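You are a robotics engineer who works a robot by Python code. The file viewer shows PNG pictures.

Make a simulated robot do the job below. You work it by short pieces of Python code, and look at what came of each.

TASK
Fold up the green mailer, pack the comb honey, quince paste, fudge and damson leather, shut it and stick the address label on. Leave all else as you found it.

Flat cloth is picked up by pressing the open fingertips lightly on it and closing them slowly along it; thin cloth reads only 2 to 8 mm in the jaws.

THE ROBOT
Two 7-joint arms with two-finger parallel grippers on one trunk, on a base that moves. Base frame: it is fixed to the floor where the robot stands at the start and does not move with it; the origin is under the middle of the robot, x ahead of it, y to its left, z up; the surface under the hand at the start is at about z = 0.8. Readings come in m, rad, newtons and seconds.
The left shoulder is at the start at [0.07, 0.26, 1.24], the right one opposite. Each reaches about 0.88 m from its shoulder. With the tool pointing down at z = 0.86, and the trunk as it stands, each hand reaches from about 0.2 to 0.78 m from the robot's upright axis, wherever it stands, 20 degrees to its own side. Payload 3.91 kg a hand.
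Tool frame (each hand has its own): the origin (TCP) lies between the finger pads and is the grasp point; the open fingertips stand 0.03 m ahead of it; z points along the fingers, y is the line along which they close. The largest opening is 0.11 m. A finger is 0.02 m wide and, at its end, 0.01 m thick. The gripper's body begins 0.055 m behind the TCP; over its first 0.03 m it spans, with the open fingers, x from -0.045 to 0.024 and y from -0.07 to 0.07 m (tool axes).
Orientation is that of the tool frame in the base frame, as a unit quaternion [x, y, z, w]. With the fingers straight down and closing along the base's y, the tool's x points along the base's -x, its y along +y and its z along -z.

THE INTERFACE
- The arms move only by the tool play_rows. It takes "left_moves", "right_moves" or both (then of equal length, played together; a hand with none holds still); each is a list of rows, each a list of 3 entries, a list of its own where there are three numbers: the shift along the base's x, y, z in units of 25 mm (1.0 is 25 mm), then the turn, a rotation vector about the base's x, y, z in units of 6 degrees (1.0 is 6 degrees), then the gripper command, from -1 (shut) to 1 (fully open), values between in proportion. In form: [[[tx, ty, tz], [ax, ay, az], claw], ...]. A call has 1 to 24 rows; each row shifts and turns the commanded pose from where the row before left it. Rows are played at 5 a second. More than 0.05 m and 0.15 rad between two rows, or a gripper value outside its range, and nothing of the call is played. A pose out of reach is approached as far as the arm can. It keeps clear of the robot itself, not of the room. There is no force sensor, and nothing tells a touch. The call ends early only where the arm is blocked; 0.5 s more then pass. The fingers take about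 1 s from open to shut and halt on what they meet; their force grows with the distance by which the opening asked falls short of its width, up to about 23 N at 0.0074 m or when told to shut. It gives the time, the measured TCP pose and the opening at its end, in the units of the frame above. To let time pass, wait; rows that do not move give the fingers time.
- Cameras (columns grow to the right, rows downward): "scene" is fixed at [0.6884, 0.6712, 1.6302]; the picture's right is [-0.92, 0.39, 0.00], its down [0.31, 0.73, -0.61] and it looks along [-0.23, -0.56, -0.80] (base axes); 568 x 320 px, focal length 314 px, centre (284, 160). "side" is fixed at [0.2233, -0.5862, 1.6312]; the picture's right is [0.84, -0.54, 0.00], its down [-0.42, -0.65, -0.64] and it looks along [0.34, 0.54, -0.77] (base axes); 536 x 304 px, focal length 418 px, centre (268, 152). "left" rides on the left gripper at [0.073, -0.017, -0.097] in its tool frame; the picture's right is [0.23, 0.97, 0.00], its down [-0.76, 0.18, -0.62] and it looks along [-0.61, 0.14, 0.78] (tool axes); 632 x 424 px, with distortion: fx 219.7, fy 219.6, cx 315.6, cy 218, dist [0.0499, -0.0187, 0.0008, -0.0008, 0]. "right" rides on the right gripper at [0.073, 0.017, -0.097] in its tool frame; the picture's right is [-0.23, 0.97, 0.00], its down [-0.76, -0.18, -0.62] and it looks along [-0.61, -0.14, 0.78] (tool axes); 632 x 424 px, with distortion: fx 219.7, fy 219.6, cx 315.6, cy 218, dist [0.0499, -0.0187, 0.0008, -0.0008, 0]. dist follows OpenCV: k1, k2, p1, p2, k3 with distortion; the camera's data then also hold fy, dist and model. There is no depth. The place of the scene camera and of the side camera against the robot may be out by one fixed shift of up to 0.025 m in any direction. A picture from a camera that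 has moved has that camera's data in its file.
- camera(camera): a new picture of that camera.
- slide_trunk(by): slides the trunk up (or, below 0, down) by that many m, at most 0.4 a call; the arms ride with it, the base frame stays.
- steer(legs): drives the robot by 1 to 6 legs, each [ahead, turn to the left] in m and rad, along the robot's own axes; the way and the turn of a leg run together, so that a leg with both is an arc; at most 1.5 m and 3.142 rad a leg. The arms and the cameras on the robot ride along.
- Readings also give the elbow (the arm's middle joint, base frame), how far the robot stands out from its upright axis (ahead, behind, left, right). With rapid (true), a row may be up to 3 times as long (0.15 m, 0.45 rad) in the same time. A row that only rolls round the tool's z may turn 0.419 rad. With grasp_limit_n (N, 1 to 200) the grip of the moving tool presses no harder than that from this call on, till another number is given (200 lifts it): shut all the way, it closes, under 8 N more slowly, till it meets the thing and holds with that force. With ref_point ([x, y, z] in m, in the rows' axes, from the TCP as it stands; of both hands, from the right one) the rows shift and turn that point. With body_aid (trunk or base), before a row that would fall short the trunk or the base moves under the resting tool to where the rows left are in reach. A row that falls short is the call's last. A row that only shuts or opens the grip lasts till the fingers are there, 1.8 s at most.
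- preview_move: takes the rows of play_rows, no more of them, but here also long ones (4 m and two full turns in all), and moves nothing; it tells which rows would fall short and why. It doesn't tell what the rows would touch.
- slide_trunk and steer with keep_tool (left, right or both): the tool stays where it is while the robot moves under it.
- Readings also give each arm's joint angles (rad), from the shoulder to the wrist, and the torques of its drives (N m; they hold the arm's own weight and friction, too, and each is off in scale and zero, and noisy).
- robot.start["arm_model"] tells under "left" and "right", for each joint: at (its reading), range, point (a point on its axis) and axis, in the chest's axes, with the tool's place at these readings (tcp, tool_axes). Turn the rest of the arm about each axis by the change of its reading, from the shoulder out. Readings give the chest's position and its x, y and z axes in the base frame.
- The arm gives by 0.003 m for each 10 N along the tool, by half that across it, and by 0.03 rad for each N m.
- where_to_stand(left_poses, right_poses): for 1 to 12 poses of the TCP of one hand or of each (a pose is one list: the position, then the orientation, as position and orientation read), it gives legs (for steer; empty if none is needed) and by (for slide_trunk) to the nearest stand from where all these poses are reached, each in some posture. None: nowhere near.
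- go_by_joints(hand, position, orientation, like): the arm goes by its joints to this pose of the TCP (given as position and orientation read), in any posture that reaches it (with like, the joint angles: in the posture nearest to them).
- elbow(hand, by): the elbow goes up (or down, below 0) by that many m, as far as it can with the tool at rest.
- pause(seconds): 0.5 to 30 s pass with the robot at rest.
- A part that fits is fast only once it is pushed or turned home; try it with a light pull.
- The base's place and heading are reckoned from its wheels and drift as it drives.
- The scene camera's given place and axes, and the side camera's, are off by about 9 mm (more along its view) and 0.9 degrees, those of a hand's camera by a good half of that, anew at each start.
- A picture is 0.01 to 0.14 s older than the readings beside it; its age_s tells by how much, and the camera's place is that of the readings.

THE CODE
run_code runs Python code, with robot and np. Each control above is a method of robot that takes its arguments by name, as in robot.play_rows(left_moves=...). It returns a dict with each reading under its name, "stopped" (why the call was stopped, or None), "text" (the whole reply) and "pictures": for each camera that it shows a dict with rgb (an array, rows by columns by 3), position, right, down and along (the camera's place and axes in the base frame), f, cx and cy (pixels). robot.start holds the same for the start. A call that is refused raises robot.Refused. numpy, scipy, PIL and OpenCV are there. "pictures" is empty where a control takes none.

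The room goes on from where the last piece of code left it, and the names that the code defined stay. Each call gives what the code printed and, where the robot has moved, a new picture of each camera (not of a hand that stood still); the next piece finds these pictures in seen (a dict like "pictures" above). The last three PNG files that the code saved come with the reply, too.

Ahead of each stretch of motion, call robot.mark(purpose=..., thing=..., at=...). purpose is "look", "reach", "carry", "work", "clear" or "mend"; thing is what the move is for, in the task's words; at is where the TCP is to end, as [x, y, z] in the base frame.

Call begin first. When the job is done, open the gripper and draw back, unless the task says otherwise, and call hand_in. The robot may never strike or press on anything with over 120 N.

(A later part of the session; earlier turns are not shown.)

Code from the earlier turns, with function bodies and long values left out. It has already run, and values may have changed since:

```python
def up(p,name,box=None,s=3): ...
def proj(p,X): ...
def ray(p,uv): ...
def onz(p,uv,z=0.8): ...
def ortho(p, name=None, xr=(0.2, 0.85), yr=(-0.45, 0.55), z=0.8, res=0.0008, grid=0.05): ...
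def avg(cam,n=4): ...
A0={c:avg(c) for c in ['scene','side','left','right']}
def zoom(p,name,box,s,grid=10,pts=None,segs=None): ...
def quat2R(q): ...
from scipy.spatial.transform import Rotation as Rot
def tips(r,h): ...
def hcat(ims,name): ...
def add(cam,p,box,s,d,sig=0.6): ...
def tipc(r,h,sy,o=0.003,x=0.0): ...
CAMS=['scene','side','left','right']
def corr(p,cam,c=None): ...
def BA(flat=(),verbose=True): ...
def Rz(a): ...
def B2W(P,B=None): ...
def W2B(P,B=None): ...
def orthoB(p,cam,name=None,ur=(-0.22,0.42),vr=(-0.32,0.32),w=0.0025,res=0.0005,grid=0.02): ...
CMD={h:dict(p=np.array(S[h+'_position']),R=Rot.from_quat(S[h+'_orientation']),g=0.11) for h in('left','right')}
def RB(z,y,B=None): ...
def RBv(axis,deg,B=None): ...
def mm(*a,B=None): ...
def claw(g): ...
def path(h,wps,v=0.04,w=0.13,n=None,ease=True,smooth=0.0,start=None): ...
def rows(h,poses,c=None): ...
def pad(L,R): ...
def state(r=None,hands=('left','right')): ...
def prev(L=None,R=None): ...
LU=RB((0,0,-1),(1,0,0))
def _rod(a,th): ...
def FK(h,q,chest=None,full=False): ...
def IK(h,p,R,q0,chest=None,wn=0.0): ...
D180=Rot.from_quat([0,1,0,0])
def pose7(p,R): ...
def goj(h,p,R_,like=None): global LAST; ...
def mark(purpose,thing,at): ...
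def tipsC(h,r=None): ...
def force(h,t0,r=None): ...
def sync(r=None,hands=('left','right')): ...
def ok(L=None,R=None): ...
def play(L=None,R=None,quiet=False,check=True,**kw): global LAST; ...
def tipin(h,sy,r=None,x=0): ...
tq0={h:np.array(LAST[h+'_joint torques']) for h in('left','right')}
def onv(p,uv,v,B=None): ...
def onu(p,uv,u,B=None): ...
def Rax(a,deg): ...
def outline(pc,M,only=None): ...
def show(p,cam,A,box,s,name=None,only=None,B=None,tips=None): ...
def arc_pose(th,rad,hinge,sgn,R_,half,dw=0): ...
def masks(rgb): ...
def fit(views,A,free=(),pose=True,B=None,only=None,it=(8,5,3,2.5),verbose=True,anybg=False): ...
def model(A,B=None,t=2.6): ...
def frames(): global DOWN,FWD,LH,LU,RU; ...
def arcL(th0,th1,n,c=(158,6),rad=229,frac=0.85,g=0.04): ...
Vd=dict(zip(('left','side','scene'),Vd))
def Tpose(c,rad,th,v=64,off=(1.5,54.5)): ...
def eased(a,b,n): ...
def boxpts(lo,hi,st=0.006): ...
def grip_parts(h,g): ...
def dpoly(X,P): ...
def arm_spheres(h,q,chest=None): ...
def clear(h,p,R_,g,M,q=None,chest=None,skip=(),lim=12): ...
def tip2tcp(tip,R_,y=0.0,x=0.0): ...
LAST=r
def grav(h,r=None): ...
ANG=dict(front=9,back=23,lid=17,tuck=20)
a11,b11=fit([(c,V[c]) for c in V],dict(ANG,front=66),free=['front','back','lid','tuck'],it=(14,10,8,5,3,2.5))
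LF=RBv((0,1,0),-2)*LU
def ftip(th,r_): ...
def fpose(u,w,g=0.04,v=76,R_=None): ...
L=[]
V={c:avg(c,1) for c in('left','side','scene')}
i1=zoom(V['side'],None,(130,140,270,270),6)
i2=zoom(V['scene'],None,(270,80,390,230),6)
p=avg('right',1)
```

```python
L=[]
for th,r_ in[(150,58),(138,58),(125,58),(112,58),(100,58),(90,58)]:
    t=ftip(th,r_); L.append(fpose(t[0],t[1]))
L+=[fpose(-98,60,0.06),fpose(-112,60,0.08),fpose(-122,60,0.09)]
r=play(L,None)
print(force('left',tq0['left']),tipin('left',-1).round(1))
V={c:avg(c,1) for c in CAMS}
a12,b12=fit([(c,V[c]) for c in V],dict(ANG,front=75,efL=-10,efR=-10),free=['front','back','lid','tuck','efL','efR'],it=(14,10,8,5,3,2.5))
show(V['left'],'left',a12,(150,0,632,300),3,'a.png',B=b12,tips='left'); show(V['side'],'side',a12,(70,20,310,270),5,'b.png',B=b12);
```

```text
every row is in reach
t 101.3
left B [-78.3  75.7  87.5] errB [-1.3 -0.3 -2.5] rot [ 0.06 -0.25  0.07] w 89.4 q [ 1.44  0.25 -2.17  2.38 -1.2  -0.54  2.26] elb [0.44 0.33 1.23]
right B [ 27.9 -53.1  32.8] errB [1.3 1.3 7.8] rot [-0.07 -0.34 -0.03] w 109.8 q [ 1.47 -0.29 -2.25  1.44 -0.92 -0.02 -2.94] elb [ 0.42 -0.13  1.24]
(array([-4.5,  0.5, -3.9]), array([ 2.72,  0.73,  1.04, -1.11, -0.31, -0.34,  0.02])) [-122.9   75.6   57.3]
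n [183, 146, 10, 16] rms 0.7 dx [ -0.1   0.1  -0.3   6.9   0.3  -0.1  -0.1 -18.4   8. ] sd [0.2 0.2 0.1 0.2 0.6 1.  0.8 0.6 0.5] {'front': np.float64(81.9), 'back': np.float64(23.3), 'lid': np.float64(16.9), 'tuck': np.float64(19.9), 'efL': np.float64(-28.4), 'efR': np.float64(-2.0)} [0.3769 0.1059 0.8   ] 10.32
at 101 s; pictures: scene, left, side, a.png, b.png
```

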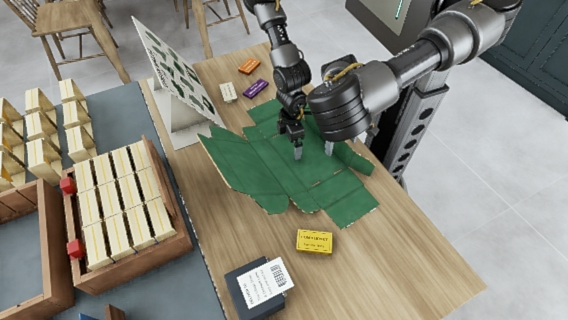

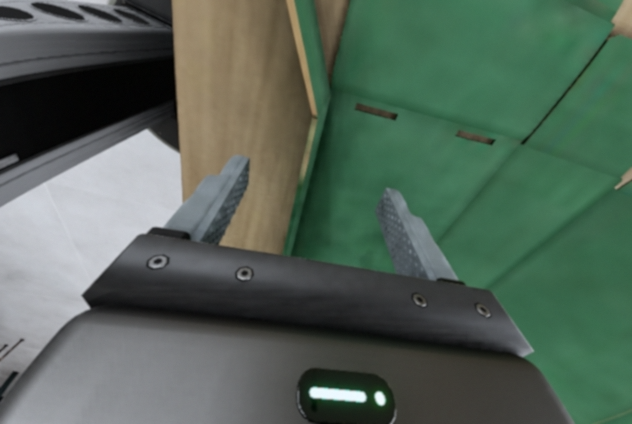

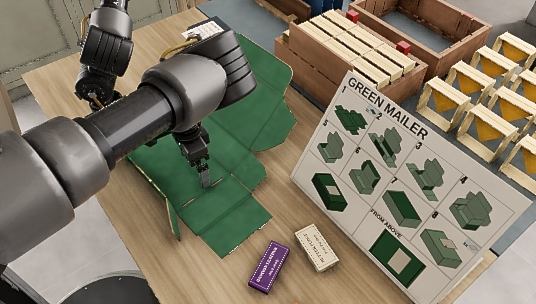

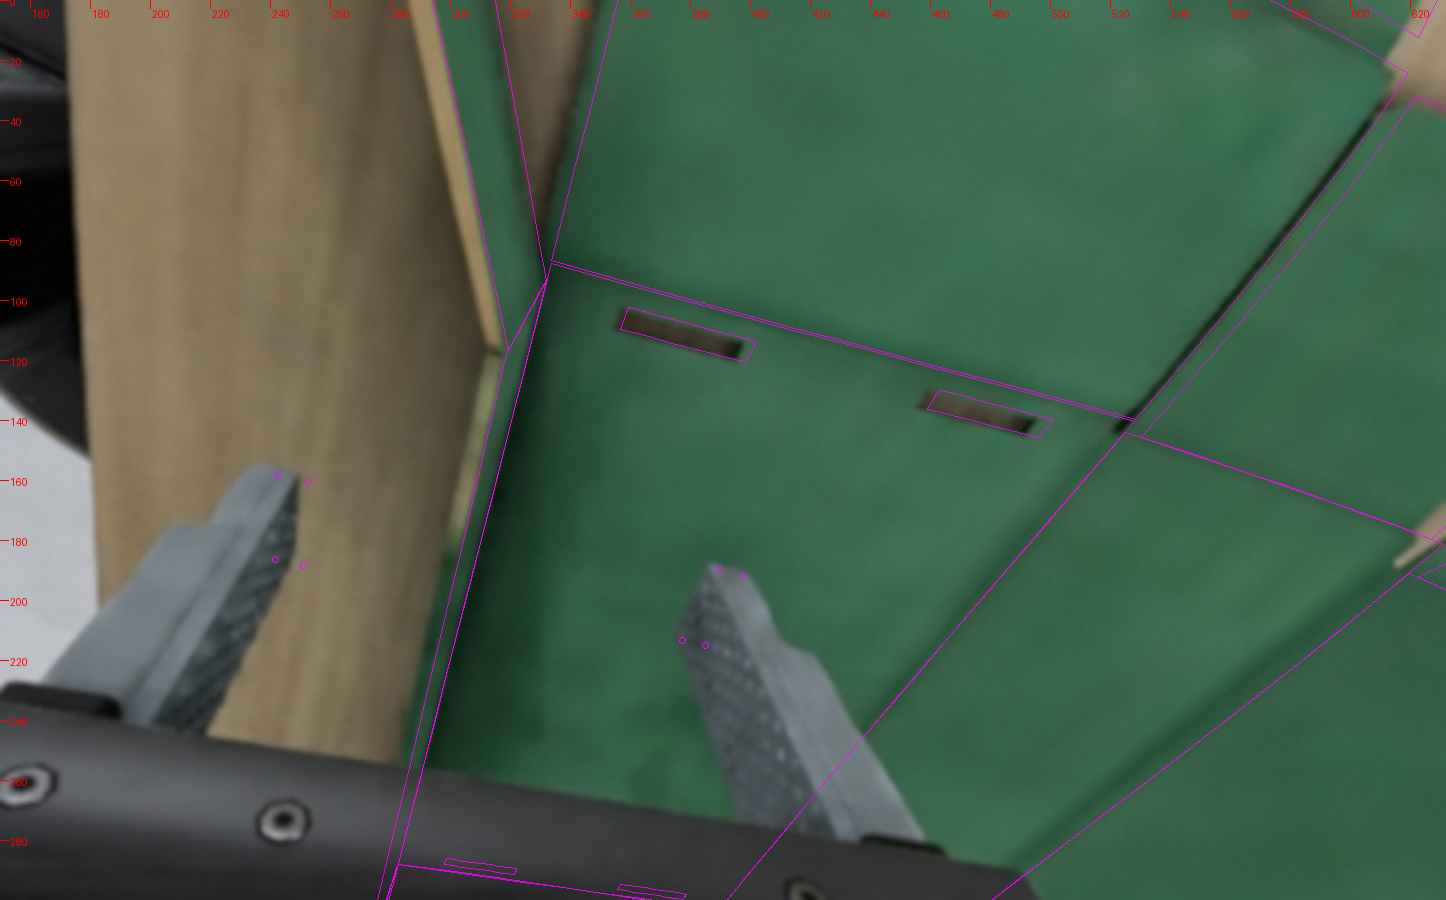

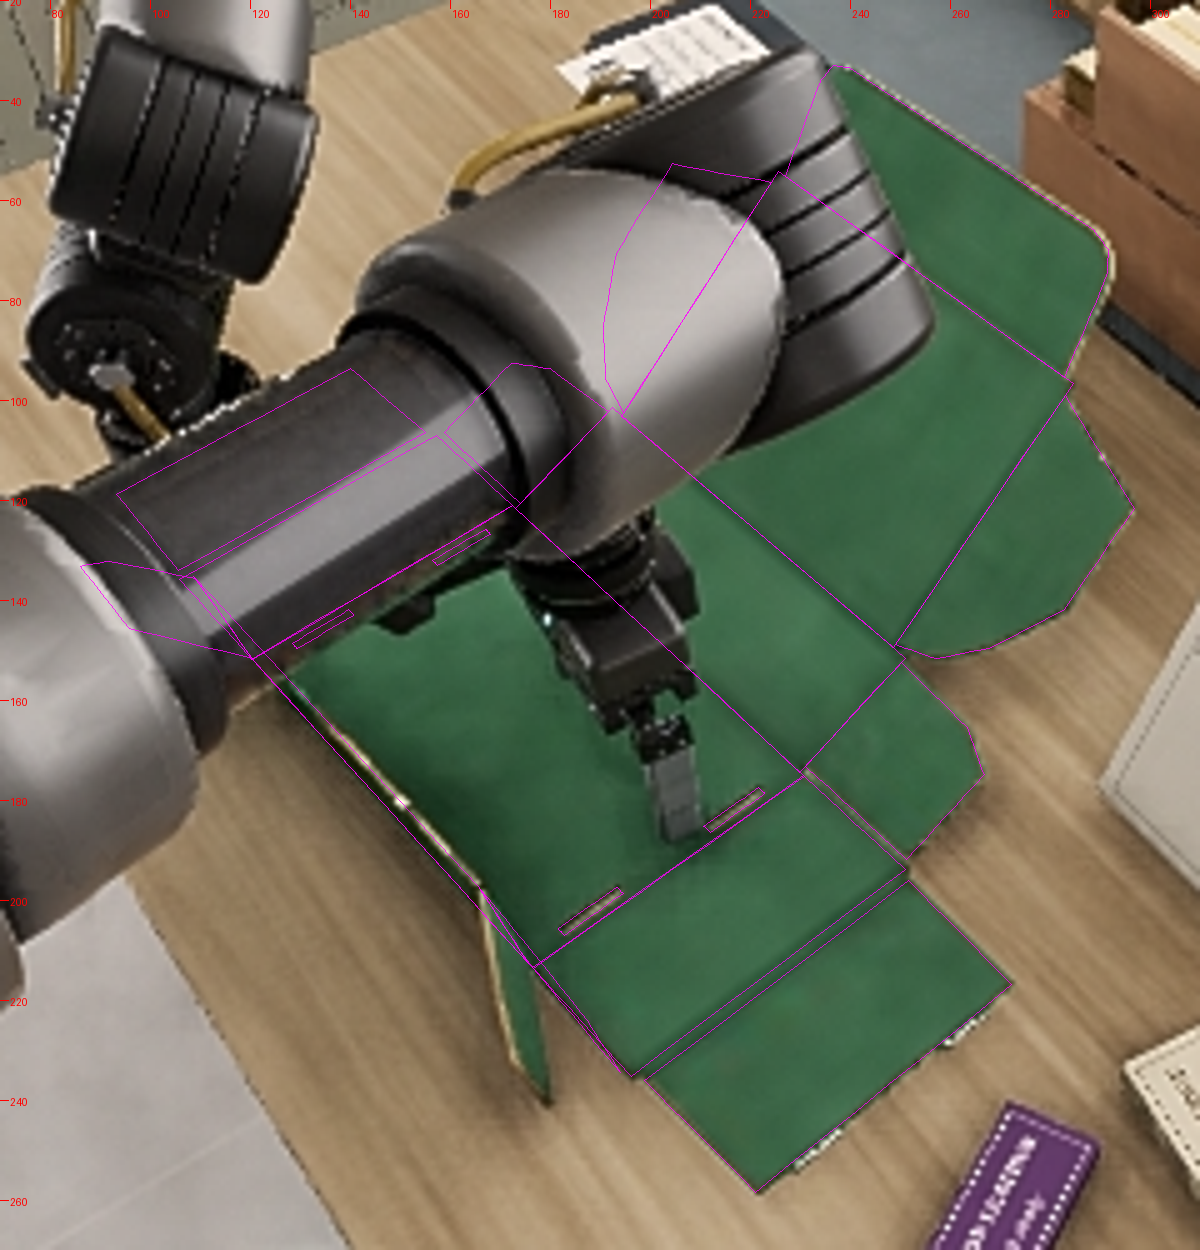

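```python
BOX=b12; frames(); ANG=dict(front=82,back=23,lid=17,tuck=20,efL=-28,efR=-28)
V12=V
i1=zoom(A0['scene'],None,(210,45,280,110),11,grid=10); i2=zoom(A0['side'],None,(240,215,350,304),8,grid=10); hcat([i1,i2],'a.png')
i1=zoom(A0['scene'],None,(215,220,345,320),7,grid=10); i2=zoom(V12['side'],None,(170,10,250,75),9,grid=10); hcat([i1,i2],'b.png')
i1=zoom(A0['right'],None,(95,160,225,230),7,grid=10); i2=zoom(Vd['side'],None,(130,40,200,110),8,grid=10); hcat([i1,i2],'c.png')
```

```text
at 101 s; pictures: a.png, b.png, c.png
```

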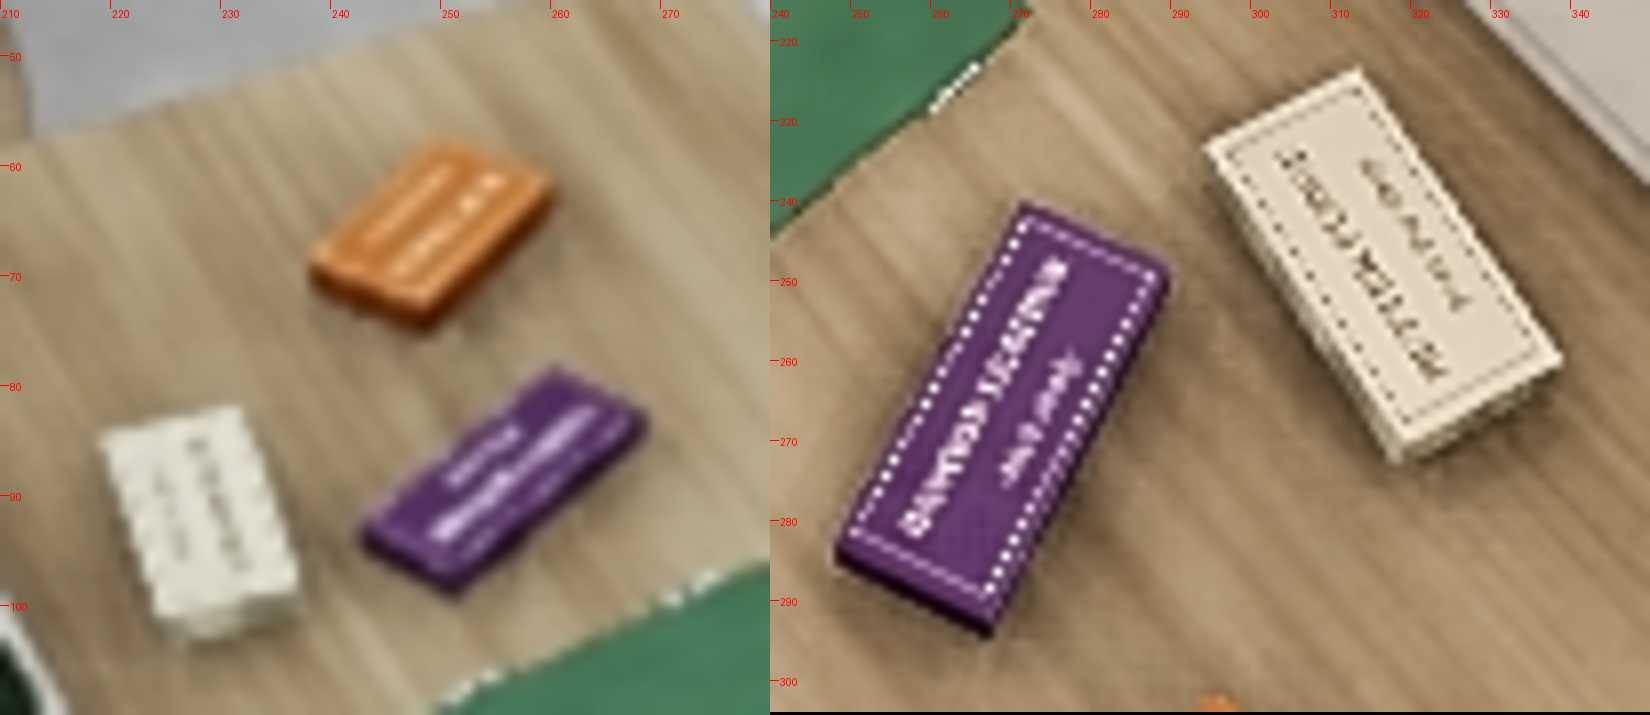

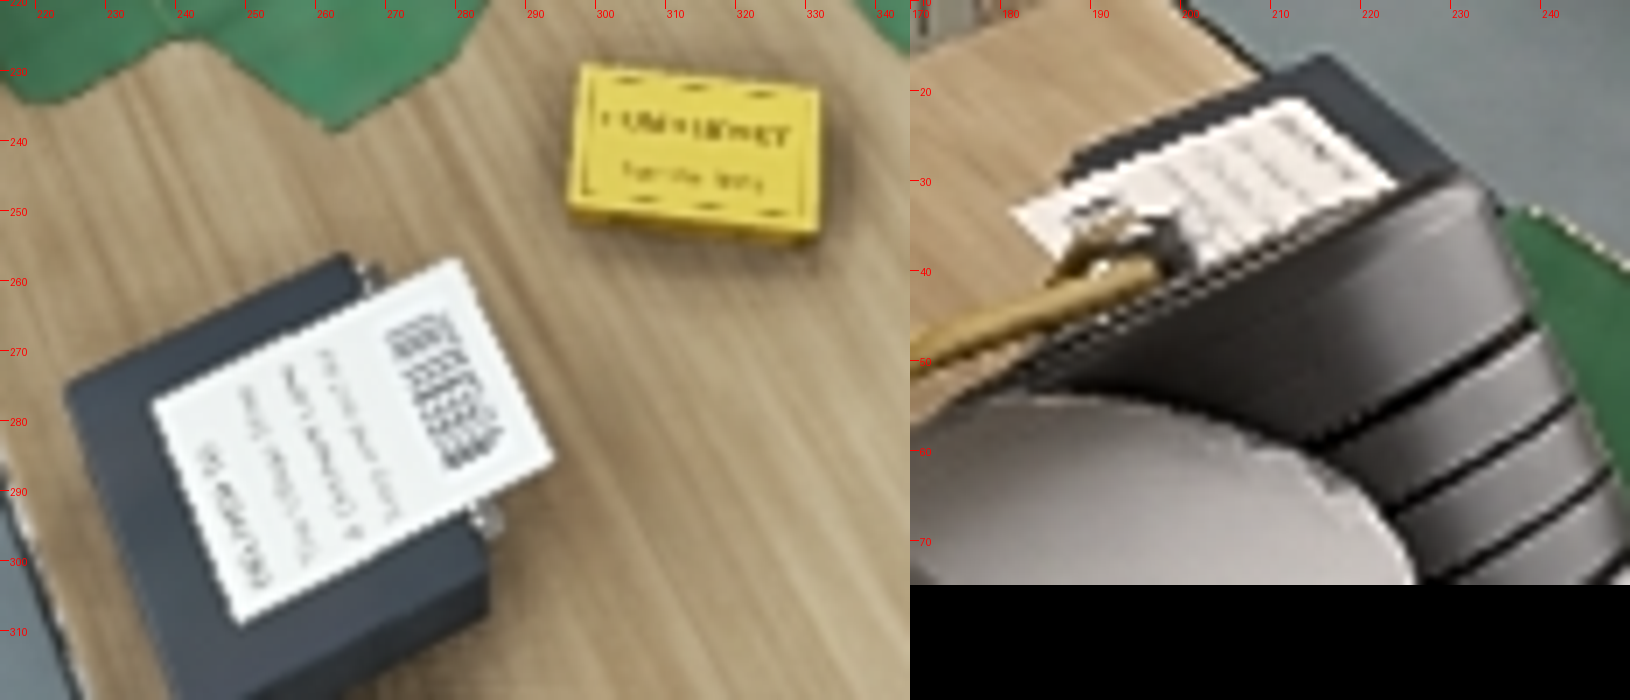

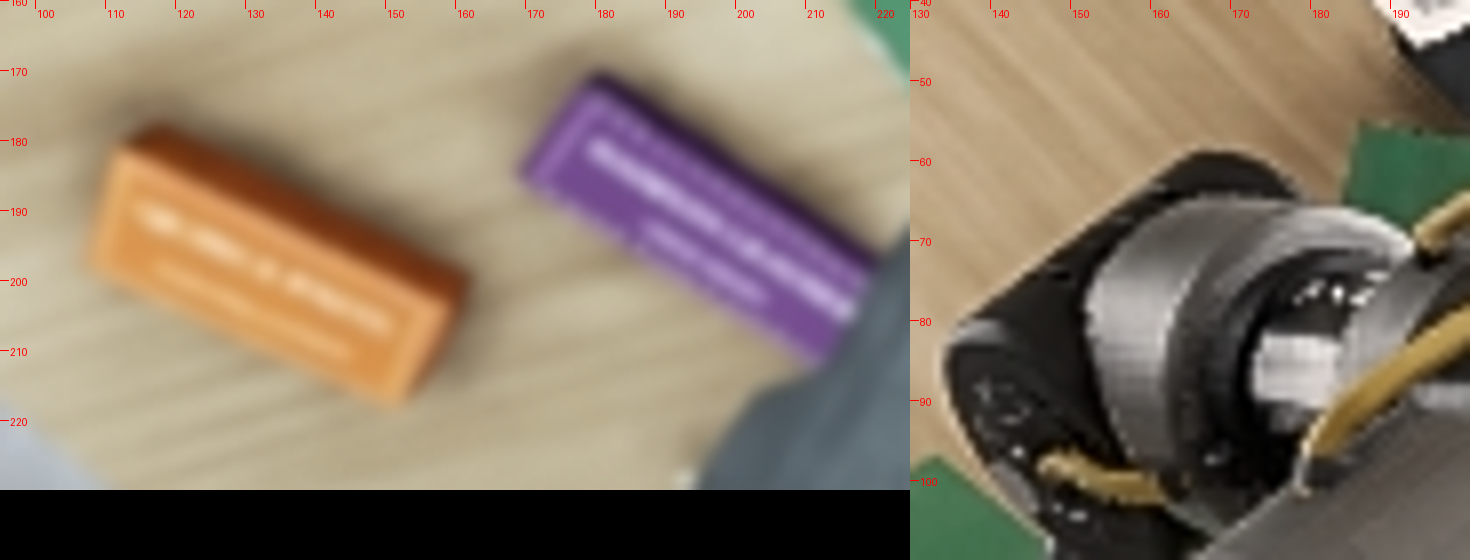

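```python
def tri(*obs):
    A=np.zeros((3,3)); b=np.zeros(3); rs=[]
    for cam,p,uv in obs:
        pc=corr(p,cam); d=ray(pc,uv); Pm=np.eye(3)-np.outer(d,d); A+=Pm; b+=Pm@pc['position']; rs.append((pc['position'],Pm))
    X=np.linalg.solve(A,b); return X,max(np.linalg.norm(Pm@(X-o)) for o,Pm in rs)*1000
sc=lambda x,y,o,s:('scene',A0['scene'],(o[0]+x/s,o[1]+y/s))
sd=lambda x,y,o,s,p=None:('side',p or A0['side'],(o[0]+x/s,o[1]+y/s))
rt=lambda x,y,o,s:('right',A0['right'],(o[0]+x/s,o[1]+y/s))
def rect(name,C):
    P=np.array([c[0] for c in C]); e1=(P[1]-P[0]+P[2]-P[3])/2; e2=(P[3]-P[0]+P[2]-P[1])/2
    if np.linalg.norm(e1)<np.linalg.norm(e2): e1,e2=e2,e1
    yaw=np.arctan2(e1[1],e1[0]); d=dict(c=P.mean(0),L=np.linalg.norm(e1[:2]),W=np.linalg.norm(e2[:2]),yaw=yaw)
    print(name,P.round(4).tolist(),[round(c[1],1) for c in C]); print('   ',d['c'].round(4),round(d['L'],4),round(d['W'],4),round(np.degrees(yaw),1),round(np.degrees(np.arctan2(e2[1],e2[0])),1)); return d
o1=(210,45);o2=(240,215);o3=(95,160)
ITEM={}
ITEM['fudge']=rect('fudge',[tri(sc(297,583,o1,11),sd(1200-770,147,o2,8)),tri(sc(157,614,o1,11),sd(1357-770,66,o2,8)),tri(sc(98,434,o1,11),sd(1565-770,357,o2,8)),tri(sc(238,403,o1,11),sd(1400-770,445,o2,8))])
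ITEM['damson']=rect('damson',[tri(sc(452,572,o1,11),sd(1023-770,200,o2,8)),tri(sc(358,525,o1,11),sd(1172-770,268,o2,8)),tri(sc(555,364,o1,11),sd(992-770,618,o2,8),rt(516,174,o3,7)),tri(sc(650,411,o1,11),sd(833-770,546,o2,8),rt(591,82,o3,7))])
ITEM['quince']=rect('quince',[tri(sc(424,305,o1,11),rt(455,305,o3,7)),tri(sc(307,260,o1,11),rt(397,410,o3,7)),tri(sc(446,135,o1,11),rt(84,263,o3,7)),tri(sc(560,180,o1,11),rt(118,145,o3,7))])
o4=(215,220); o5=(480,100)
ITEM['honey']=rect('honey',[tri(sc(583,62,o4,7),rt(137,427,o5,6)),tri(sc(822,88,o4,7),rt(388,124,o5,6)),tri(sc(820,229,o4,7),rt(557,184,o5,6)),tri(sc(566,203,o4,7),rt(287,469,o5,6))])
ITEM['label']=rect('label',[tri(sc(456,255,o4,7),rt(425,680,o5,6)),tri(sc(557,458,o4,7),rt(710,625,o5,6),sd(1008-910,207,(170,10),9,V12['side'])),tri(sc(238,625,o4,7),rt(582,878,o5,6),sd(1292-910,95,(170,10),9,V12['side'])),tri(sc(150,404,o4,7),rt(332,921,o5,6))])
print('disp',tri(sc(343,250,o4,7),rt(312,768,o5,6)),tri(sc(63,388,o4,7),rt(247,966,o5,6)),tri(sc(490,572,o4,7),rt(733,690,o5,6)))
for k,v in ITEM.items(): print(k,(W2B(v['c'])*1000).round())
```

```text
fudge [[0.516, -0.2253, 0.8144], [0.5662, -0.2283, 0.8153], [0.5604, -0.3276, 0.8151], [0.5089, -0.3239, 0.8157]] [np.float64(1.4), np.float64(0.6), np.float64(0.4), np.float64(0.2)]
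    [ 0.5379 -0.2763  0.8151] 0.0991 0.051 -93.7 -3.7
damson [[0.4652, -0.2119, 0.8133], [0.4881, -0.2496, 0.8117], [0.395, -0.304, 0.8123], [0.3722, -0.2657, 0.8117]] [np.float64(0.1), np.float64(0.4), np.float64(1.4), np.float64(2.0)]
    [ 0.4301 -0.2578  0.8122] 0.1076 0.0443 -149.8 -58.9
quince [[0.4296, -0.3467, 0.8182], [0.4617, -0.3917, 0.8172], [0.3895, -0.4405, 0.8199], [0.3578, -0.3986, 0.8196]] [np.float64(0.8), np.float64(0.3), np.float64(0.0), np.float64(0.7)]
    [ 0.4097 -0.3944  0.8187] 0.0879 0.0539 -145.0 -53.7
honey [[0.5173, 0.3576, 0.8225], [0.4335, 0.4025, 0.8197], [0.4616, 0.4536, 0.8223], [0.5461, 0.4084, 0.8222]] [np.float64(0.7), np.float64(0.2), np.float64(0.1), np.float64(1.3)]
    [0.4896 0.4055 0.8217] 0.0954 0.0584 151.8 60.8
label [[0.5991, 0.4282, 0.8751], [0.5938, 0.505, 0.8763], [0.7084, 0.5139, 0.8766], [0.7147, 0.4369, 0.8765]] [np.float64(1.0), np.float64(0.7), np.float64(1.5), np.float64(1.1)]
    [0.654  0.471  0.8761] 0.1154 0.0771 4.4 94.4
disp (array([0.6356146 , 0.40997702, 0.87176062]), np.float64(0.6977924526043954)) (array([0.74096657, 0.41911999, 0.87249548]), np.float64(1.0079419283773174)) (array([0.6280742 , 0.5288185 , 0.87317358]), np.float64(0.43860128133618004))
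fudge [  90. -405.   15.]
damson [ -13. -367.   12.]
quince [ -57. -498.   19.]
honey [165. 275.  22.]
label [338. 310.  76.]
at 101 s; pictures: none, as the robot has not moved
```

```python
def cuboid(name,c,L,W,yaw,z0,z1):
    R=Rz(yaw); T=np.array([[sx*L/2,sy*W/2,0] for sx,sy in((-1,-1),(1,-1),(1,1),(-1,1))])@R.T+[c[0],c[1],0]
    top=T+[0,0,z1]; bot=T+[0,0,z0]; out={name:top}
    for i in range(4): out[name+str(i)]=np.array([bot[i],bot[(i+1)%4],top[(i+1)%4],top[i]])
    return out
OBST={}
OBST.update(cuboid('disp',(0.685,0.474),0.106,0.12,np.radians(4.4),0.8,0.873))
OBST.update(cuboid('label',ITEM['label']['c'],0.115,0.077,np.radians(4.4),0.875,0.877))
GOODS={}
for k in('honey','fudge','damson','quince'):
    v=ITEM[k]; GOODS[k]=cuboid('X'+k,v['c'],v['L'],v['W'],v['yaw'],0.8,v['c'][2])
def world(A,goods=('honey','damson','fudge'),B=None):
    M=model(A,B); M.update(OBST)
    for k in goods: M.update(GOODS[k])
    return M
def RT(back,left,roll,base=None): return RBv((1,0,0),-left)*RBv((0,1,0),back)*RBv((0,0,1),roll)*(base or LU)
q0=LAST['left_joint angles']; M=world(ANG,('honey',))
res=[]
for back in(25,35,45,55):
  for left in(35,50,65):
    for roll in(-30,-60,-90):
        R_=RT(back,left,roll)
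        tip=mm(172,102,27); p_=tip2tcp(tip,R_); q,e,m,el=IK('left',p_,R_,q0)
        if e>0.001: continue
        c=clear('left',p_,R_,0,M,q,lim=8)
        print(back,left,roll,(R_.apply([0,0,1])@Rz(BOX['a'])).round(2),round(m,2),c[:7])
```

```text
25 35 -30 [-0.42 -0.52 -0.74] 0.52 [(0, 'body', 'lid'), (0, 'f+', 'dL'), (0, 'f-', 'dL'), (0, 'body', 'dL'), (0, 'f+', 'lid'), (0, 'f-', 'lid'), (2, 'flange', 'dL')]
25 35 -60 [-0.42 -0.52 -0.74] 0.52 [(0, 'f-', 'dL'), (0, 'body', 'lid'), (0, 'f+', 'dL'), (0, 'body', 'dL'), (0, 'f+', 'lid'), (0, 'f-', 'lid'), (2, 'flange', 'dL')]
25 35 -90 [-0.42 -0.52 -0.74] 0.52 [(0, 'body', 'dL'), (0, 'f+', 'dL'), (0, 'f-', 'dL'), (0, 'f+', 'lid'), (2, 'body', 'lid'), (3, 'f-', 'lid'), (3, 'flange', 'dL')]
25 50 -30 [-0.42 -0.69 -0.58] 0.54 [(0, 'body', 'dL'), (0, 'f-', 'dL'), (0, 'f+', 'dL'), (1, 'flange', 'dL'), (3, 'f-', 'lid'), (4, 'f+', 'lid'), (5, 'body', 'lid')]
25 50 -60 [-0.42 -0.69 -0.58] 0.54 [(0, 'f+', 'dL'), (0, 'f-', 'dL'), (0, 'body', 'dL'), (1, 'f+', 'lid'), (3, 'body', 'lid'), (4, 'flange', 'dL'), (4, 'f-', 'lid')]
25 50 -90 [-0.42 -0.69 -0.58] 0.54 [(0, 'f-', 'dL'), (0, 'body', 'dL'), (0, 'f+', 'dL'), (0, 'f+', 'lid'), (1, 'flange', 'dL'), (7, 'f-', 'lid')]
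25 65 -30 [-0.42 -0.82 -0.38] 0.5 [(-29, 'cam', 'table'), (-9, 'J6', 'label'), (-9, 'J6', 'label3'), (-9, 'J6', 'label0'), (0, 'body', 'dL'), (2, 'f-', 'dL'), (5, 'f-', 'lid')]
25 65 -60 [-0.42 -0.82 -0.38] 0.5 [(-16, 'cam', 'table'), (-9, 'J6', 'label'), (-9, 'J6', 'label3'), (-9, 'J6', 'label0'), (0, 'body', 'dL'), (1, 'body', 'table'), (2, 'f+', 'dL')]
25 65 -90 [-0.42 -0.82 -0.38] 0.5 [(-9, 'J6', 'label'), (-9, 'J6', 'label3'), (-9, 'J6', 'label0'), (-2, 'body', 'table'), (0, 'f+', 'dL'), (1, 'body', 'dL'), (2, 'f+', 'lid')]
35 35 -30 [-0.57 -0.47 -0.67] 0.14 [(0, 'body', 'dL'), (0, 'f+', 'dL'), (0, 'f-', 'dL'), (0, 'body', 'lid'), (1, 'f-', 'lid'), (4, 'f+', 'lid'), (4, 'flange', 'dL')]
35 35 -60 [-0.57 -0.47 -0.67] 0.14 [(0, 'f+', 'dL'), (0, 'f-', 'dL'), (0, 'body', 'dL'), (0, 'body', 'lid'), (0, 'f+', 'lid'), (1, 'flange', 'dL'), (3, 'f-', 'lid')]
35 35 -90 [-0.57 -0.47 -0.67] 0.14 [(0, 'f+', 'lid'), (0, 'body', 'dL'), (0, 'body', 'lid'), (0, 'f+', 'dL'), (0, 'f-', 'dL'), (2, 'flange', 'dL'), (6, 'f-', 'lid')]
35 50 -30 [-0.57 -0.63 -0.53] 0.19 [(0, 'cam', 'table'), (0, 'f-', 'dL'), (0, 'body', 'dL'), (3, 'flange', 'dL'), (5, 'f-', 'lid'), (5, 'f+', 'dL'), (7, 'f+', 'lid')]
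35 50 -60 [-0.57 -0.63 -0.53] 0.19 [(-1, 'cam', 'table'), (0, 'body', 'dL'), (2, 'body', 'lid'), (3, 'flange', 'dL'), (3, 'f+', 'dL'), (4, 'f-', 'dL'), (5, 'f+', 'lid')]
35 50 -90 [-0.57 -0.63 -0.53] 0.19 [(0, 'body', 'dL'), (0, 'f+', 'dL'), (0, 'f+', 'lid'), (1, 'body', 'lid'), (2, 'flange', 'dL'), (6, 'f-', 'dL')]
at 101 s; pictures: none, as the robot has not moved
```

```python
def btip(th,r_,off=3):
    t=np.radians(th); return np.array([81+r_*np.cos(t)+off*np.sin(t),2.6+r_*np.sin(t)-off*np.cos(t)])
plan=[((235,225,85),(5,45,0),(23,17,0,0)),((238,165,72),(8,48,0),(23,17,0,0)),((203,160,122),(18,46,0),(37,25,10,0)),((147,150,142),(32,38,0),(54,30,15,0)),((120,110,110),(40,24,0),(66,24,0,0)),((100,88,66),(42,14,0),(80,20,0,0))]
for th in(100,120,135,148):
    t=btip(th,60,9); d={100:-5,120:-24,135:-42,148:-58}[th]
    plan.append(((t[0],88,t[1]),(42,10,0),(th,d,0,{135:-30,148:-70}.get(th,0))))
q=LAST['left_joint angles']
for tip,o,(al,ld,dl,eb) in plan:
    R_=RT(*o); p_=tip2tcp(mm(*tip),R_); q,e,m,el=IK('left',p_,R_,q)
    print(np.round(tip),o,round(e,4),round(m,2),q.round(2),clear('left',p_,R_,0,world(dict(ANG,back=al,lid=ld,dL=dl,ebL=eb),('honey',)),q,lim=20)[:8])
print('holder')
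for u,yaw,tilt in((-45,0,0),(-45,8,0),(-45,-5,0)):
    R_=Rot.from_rotvec([0,0,np.radians(yaw)])*D180; p_=mm(u,-55,32.5); q,e,m,el=IK('right',p_,R_,LAST['right_joint angles'])
    print(u,yaw,round(e,4),round(m,2),q.round(2))
    for ld in(-50,-58,-64): print('    ',ld,clear('right',p_,R_,0.11,model(dict(ANG,back=148,lid=ld)),q,lim=20,skip=[(f,k) for f in('f+','f-') for k in('base','oR')])[:8])
```

```text
[235 225  85] (5, 45, 0) 0.0 0.69 [ 1.33  0.86 -1.87  1.04 -0.76  0.85  0.52] []
[238 165  72] (8, 48, 0) 0.0 0.71 [ 1.28  0.75 -1.86  0.98 -0.72  0.88  0.57] [(1, 'f-', 'dL'), (6, 'f+', 'dL')]
[203 160 122] (18, 46, 0) 0.0 0.57 [ 1.45  0.74 -1.99  1.1  -0.86  0.97  0.58] [(12, 'f-', 'dL')]
[147 150 142] (32, 38, 0) 0.0 0.4 [ 1.57  0.64 -2.16  1.19 -1.02  1.05  0.59] [(13, 'f-', 'dL'), (19, 'f+', 'dL')]
[120 110 110] (40, 24, 0) 0.0001 0.31 [ 1.54  0.42 -2.26  1.13 -1.1   1.04  0.71] [(2, 'f-', 'dL'), (2, 'f-', 'lid'), (8, 'f+', 'lid'), (8, 'f+', 'dL'), (15, 'body', 'dL')]
[100  88  66] (42, 14, 0) 0.0001 0.28 [ 1.47  0.28 -2.29  1.05 -1.13  0.98  0.82] [(1, 'f-', 'back'), (4, 'f-', 'lid'), (7, 'f+', 'back'), (11, 'f+', 'lid'), (14, 'f-', 'dL')]
[79. 88. 63.] (42, 10, 0) 0.0 0.31 [ 1.47  0.31 -2.26  1.18 -1.12  0.89  0.94] [(4, 'f-', 'back'), (9, 'f+', 'back'), (11, 'f-', 'lid'), (18, 'f+', 'lid'), (19, 'f-', 'dL')]
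[59. 88. 59.] (42, 10, 0) 0.0 0.35 [ 1.46  0.36 -2.21  1.29 -1.09  0.81  1.01] [(6, 'f-', 'back'), (8, 'f+', 'back'), (12, 'f-', 'lid'), (18, 'f+', 'lid')]
[45. 88. 51.] (42, 10, 0) 0.0 0.37 [ 1.44  0.38 -2.19  1.34 -1.07  0.76  1.05] [(7, 'f-', 'back'), (8, 'f+', 'back'), (13, 'f-', 'lid'), (19, 'f+', 'lid')]
[35. 88. 42.] (42, 10, 0) 0.0 0.39 [ 1.42  0.39 -2.18  1.36 -1.06  0.72  1.06] [(6, 'f+', 'back'), (8, 'f-', 'back'), (14, 'f-', 'lid'), (19, 'f+', 'lid')]
holder
-45 0 0.0001 0.16 [ 1.38 -0.24 -2.13  1.67 -1.07 -0.23 -2.81]
     -50 [(-26, 'J6', 'tuck'), (-6, 'J6', 'lid'), (0, 'body', 'lid'), (0, 'flange', 'lid'), (2, 'f+', 'table'), (2, 'f-', 'table'), (8, 'J6', 'dR'), (14, 'body', 'front')]
     -58 [(-23, 'J5', 'tuck'), (2, 'f+', 'table'), (2, 'f-', 'table'), (12, 'body', 'lid'), (14, 'J6', 'lid'), (14, 'body', 'front'), (15, 'f-', 'front'), (16, 'body', 'efR')]
     -64 [(-22, 'J5', 'tuck'), (2, 'f+', 'table'), (2, 'f-', 'table'), (14, 'body', 'front'), (15, 'f-', 'front'), (16, 'body', 'efR'), (17, 'f-', 'efR'), (17, 'body', 'lid')]
-45 8 0.0002 0.1 [ 1.45 -0.28 -2.22  1.69 -0.97 -0.19 -2.9 ]
     -50 [(-27, 'J6', 'tuck'), (-7, 'J6', 'lid'), (0, 'flange', 'lid'), (2, 'body', 'lid'), (2, 'f+', 'table'), (2, 'f-', 'table'), (7, 'J6', 'dR'), (18, 'flange', 'tuck')]
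     -58 [(-22, 'J5', 'tuck'), (2, 'f+', 'table'), (2, 'f-', 'table'), (13, 'J6', 'lid'), (15, 'body', 'lid'), (18, 'flange', 'lid')]
     -64 [(-18, 'J5', 'tuck'), (2, 'f+', 'table'), (2, 'f-', 'table'), (20, 'body', 'lid')]
-45 -5 0.0001 0.18 [ 1.36 -0.23 -2.1   1.66 -1.11 -0.25 -2.74]
     -50 [(-26, 'J6', 'tuck'), (-5, 'J6', 'lid'), (0, 'body', 'lid'), (0, 'flange', 'lid'), (2, 'f+', 'table'), (2, 'f-', 'table'), (8, 'J6', 'dR'), (10, 'f-', 'front')]
     -58 [(-23, 'J5', 'tuck'), (2, 'f+', 'table'), (2, 'f-', 'table'), (10, 'f-', 'front'), (11, 'body', 'front'), (11, 'body', 'lid'), (12, 'f-', 'efR'), (14, 'body', 'efR')]
     -64 [(-24, 'J5', 'tuck'), (2, 'f+', 'table'), (2, 'f-', 'table'), (10, 'f-', 'front'), (11, 'body', 'front'), (12, 'f-', 'efR'), (14, 'body', 'efR'), (16, 'body', 'lid')]
at 101 s; pictures: none, as the robot has not moved
```

```python
mark('reach','green mailer: back wall, from behind',tip2tcp(mm(238,165,72),RT(8,48,0)))
def TP(tip,o,g=0.0,base=None):
    R_=RT(*o,base=base); return (tip2tcp(mm(*tip),R_),R_,g)
L=path('left',[(mm(-75,85,135),LU,0.09),(mm(20,160,170),RT(0,10,0),0.04),TP((170,235,140),(3,35,0)),TP((235,222,88),(5,45,0))],smooth=1.2)
H5=Rot.from_rotvec([0,0,np.radians(5)])*D180
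R=[(CMD['right']['p'],CMD['right']['R'],0.11)]*3+path('right',[(mm(27,-54,37),None,None),(mm(-45,-55,37),H5,None),(mm(-45,-55,20.5),H5,None)],v=0.02,n=len(L)-3,smooth=0.3)
q=LAST['left_joint angles']; M=world(ANG,('honey',))
for p_,R_,g in L:
    q,e,m,el=IK('left',p_,R_,q); c=clear('left',p_,R_,g,M,q,lim=10)
    if c or m<0.1: print((W2B(p_)*1000).round(),round(m,2),c)
r=play(L,R); print(r['right_joint torques'])
V={c:avg(c,1) for c in CAMS}
a13,b13=fit([(c,V[c]) for c in V],ANG,free=['front','back','lid','tuck','efL','efR'])
```

```text
[-76.  80. 109.] 0.08 []
[-60.  96. 133.] 0.04 []
[-35. 117. 150.] 0.04 []
[ -5. 140. 160.] 0.09 []
every row is in reach
t 104.2
left B [235.3 242.6 106.7] errB [-2.4 -0.6 -2.4] rot [-0.08  0.32 -0.29] w 0.0 q [ 1.39  0.87 -2.02  1.1  -0.6   0.87  0.65] elb [0.33 0.53 1.23]
right B [-42.8 -54.8  33.4] errB [ 2.2  0.2 12.9] rot [ 0.02 -0.7  -0.07] w 109.7 q [ 1.44 -0.28 -2.2   1.69 -0.99 -0.19 -2.85] elb [ 0.42 -0.14  1.23]
[7.86, -1.63, 1.01, 1.47, 1.04, 0.73, -0.02]
n [182, 124, 74, 70] rms 0.69 dx [-1.9  0.2  0.2  4.7 -1.7  2.2 -1.4  5.9 -0.5] sd [0.  0.2 0.  0.4 0.2 0.3 0.6 1.  0.6] {'front': np.float64(86.7), 'back': np.float64(21.3), 'lid': np.float64(19.2), 'tuck': np.float64(18.6), 'efL': np.float64(-22.1), 'efR': np.float64(-28.5)} [0.375  0.1058 0.8   ] 10.54
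at 104 s; pictures: scene, right, left, side
```

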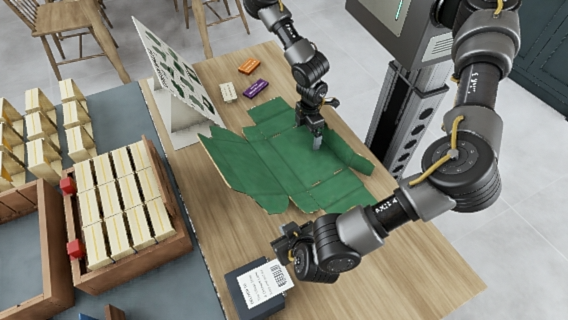

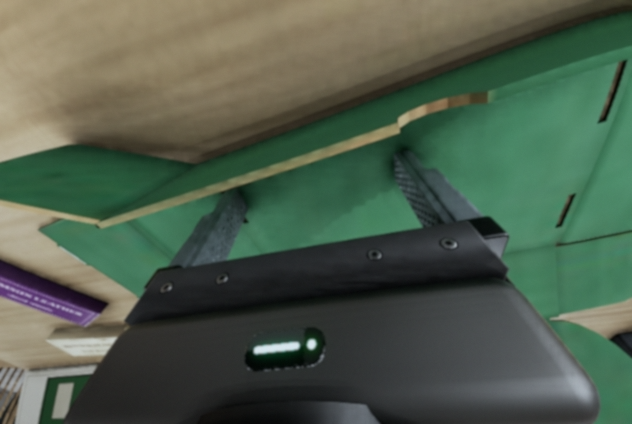

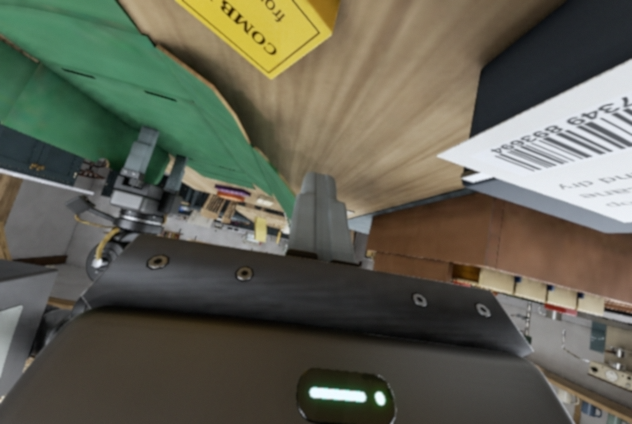

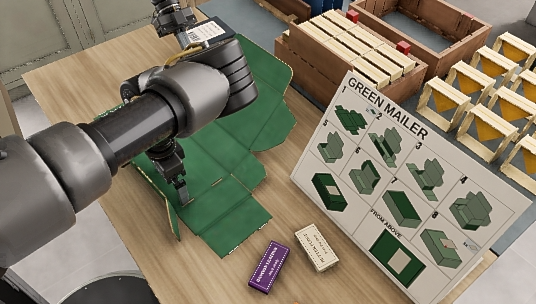

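```python
Vlab=V['left']
BOX=dict(c=(b13['c']+b12['c'])/2,a=(b13['a']+b12['a'])/2); frames()
mark('work','green mailer: fold the back wall up and over',tip2tcp(mm(32,88,38),RT(42,10,0)))
L=path('left',[TP((232,195,74),(6,46,0)),TP((232,163,70),(8,48,0)),TP((200,160,120),(18,46,0)),TP((144,148,140),(32,38,0)),TP((118,108,108),(40,24,0)),TP((101,88,66),(42,14,0))],v=0.022,w=0.09,smooth=0.6)
print(len(L))
for p_,R_,g in L[:6]: print(clear('left',p_,R_,g,{**OBST,**GOODS['honey']},lim=25))
r=play(L,None)
V={c:avg(c,1) for c in CAMS}
a14,b14=fit([(c,V[c]) for c in V],dict(ANG,back=80,lid=15,tuck=10),free=['back','lid','tuck'],it=(12,8,5,3,2.5))
show(V['scene'],'scene',a14,(220,50,400,240),6,'a.png',B=b14); show(V['left'],'left',a14,(0,0,632,300),2.3,'b.png',B=b14,tips='left');
```

```text
15
[]
[]
[]
[]
[]
[]
every row is in reach
STOPPED stopped in row 15 (right hand): the arm was blocked; the commanded pose is now the measured one
time: 107.7
left_position: [0.487, 0.2338, 0.9051]
left_orientation: [0.633, 0.679, -0.349, -0.13]
left_gripper_width: 0.0
left_joint angles: [1.539, 0.304, -2.37, 1.1, -1.056, 1.051, 0.836]
left_joint torques: [19.67, -0.96, 5.33, -0.03, -0.26, 0.6, -0.1]
left_elbow: [0.4358, 0.3531, 1.2597]
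right_position: [0.3439, 0.0436, 0.8329]
right_orientation: [-0.034, 0.999, 0.003, 0.002]
right_gripper_width: 0.1098
right_joint angles: [1.449, -0.265, -2.197, 1.698, -0.988, -0.192, -2.836]
right_joint torques: [22.31, -1.94, 9.04, 0.02, 0.16, -0.17, -0.15]
right_elbow: [0.4203, -0.1385, 1.231]
left joints allow a turn about the tool's z of: [4.014, -2.443]
trunk travel left (down, up): [-0.803, 0.137]
robot x, y, heading: [-0.0, 0.0039, -0.002]
stands out: [0.671, 0.284, 0.436, 0.329]
chest position: [-0.0024, 0.0002, 1.2933]
chest axes: [[1.0, 0.0, 0.0008], [0.0, 1.0, -0.0007], [-0.0008, 0.0007, 1.0]]
stopped in row 15 (right hand): the arm was blocked; the commanded pose is now the measured one
left B [132.4 105.7 105.1] errB [11.3 12.3 17.5] rot [-1.38 -0.53 -0.42] w 0.0 q [ 1.54  0.3  -2.37  1.1  -1.06  1.05  0.84] elb [0.44 0.35 1.26]
right B [-42.8 -55.4  32.9] errB [ 1.4 -0.4 12.4] rot [ 0.31 -0.27 -1.1 ] w 109.8 q [ 1.45 -0.26 -2.2   1.7  -0.99 -0.19 -2.84] elb [ 0.42 -0.14  1.23]
Traceback (most recent call last):
  File "code60", line 8, in <module>
    r=play(L,None)
  File "code19", line 20, in play
    print('STOPPED',r['stopped']); print(r['text']); state(r); raise RuntimeError('stopped')
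                                                               ^^^^^^^^^^^^^^^^^^^^^^^^^^^^^
RuntimeError: stopped
at 108 s; pictures: scene, left, side
```

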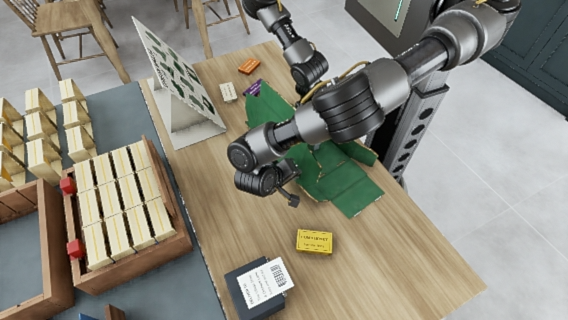

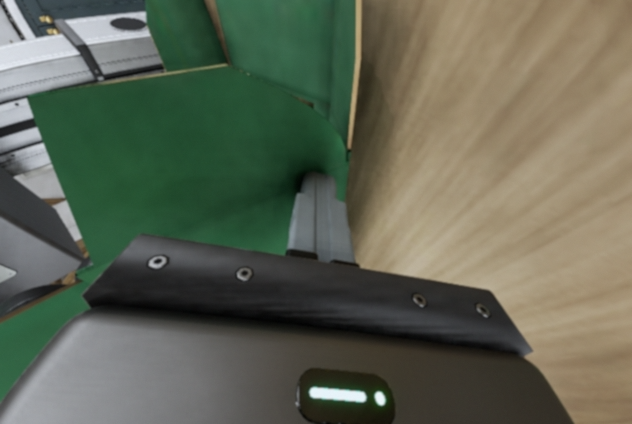

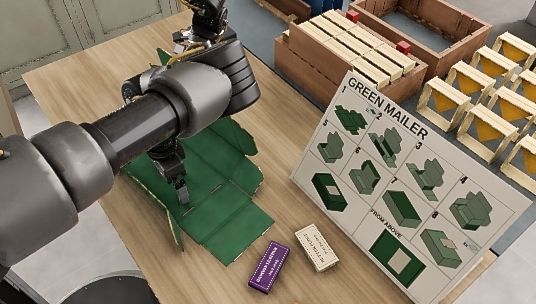

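```python
sync()
V={c:avg(c,2) for c in CAMS}
zoom(V['scene'],'a.png',(220,50,400,240),6); zoom(V['side'],'b.png',(100,10,310,280),5); zoom(V['right'],'c.png',(0,0,632,424),2.3)
print(tipin('left',1),tipin('right',1),tipin('right',-1))
```

```text
[112.46809093  99.97013714  83.41847474] [-36.39219299  -0.71477586   3.222652  ] [ -48.87778876 -109.80068464    2.57890929]
at 108 s; pictures: a.png, b.png, c.png
```

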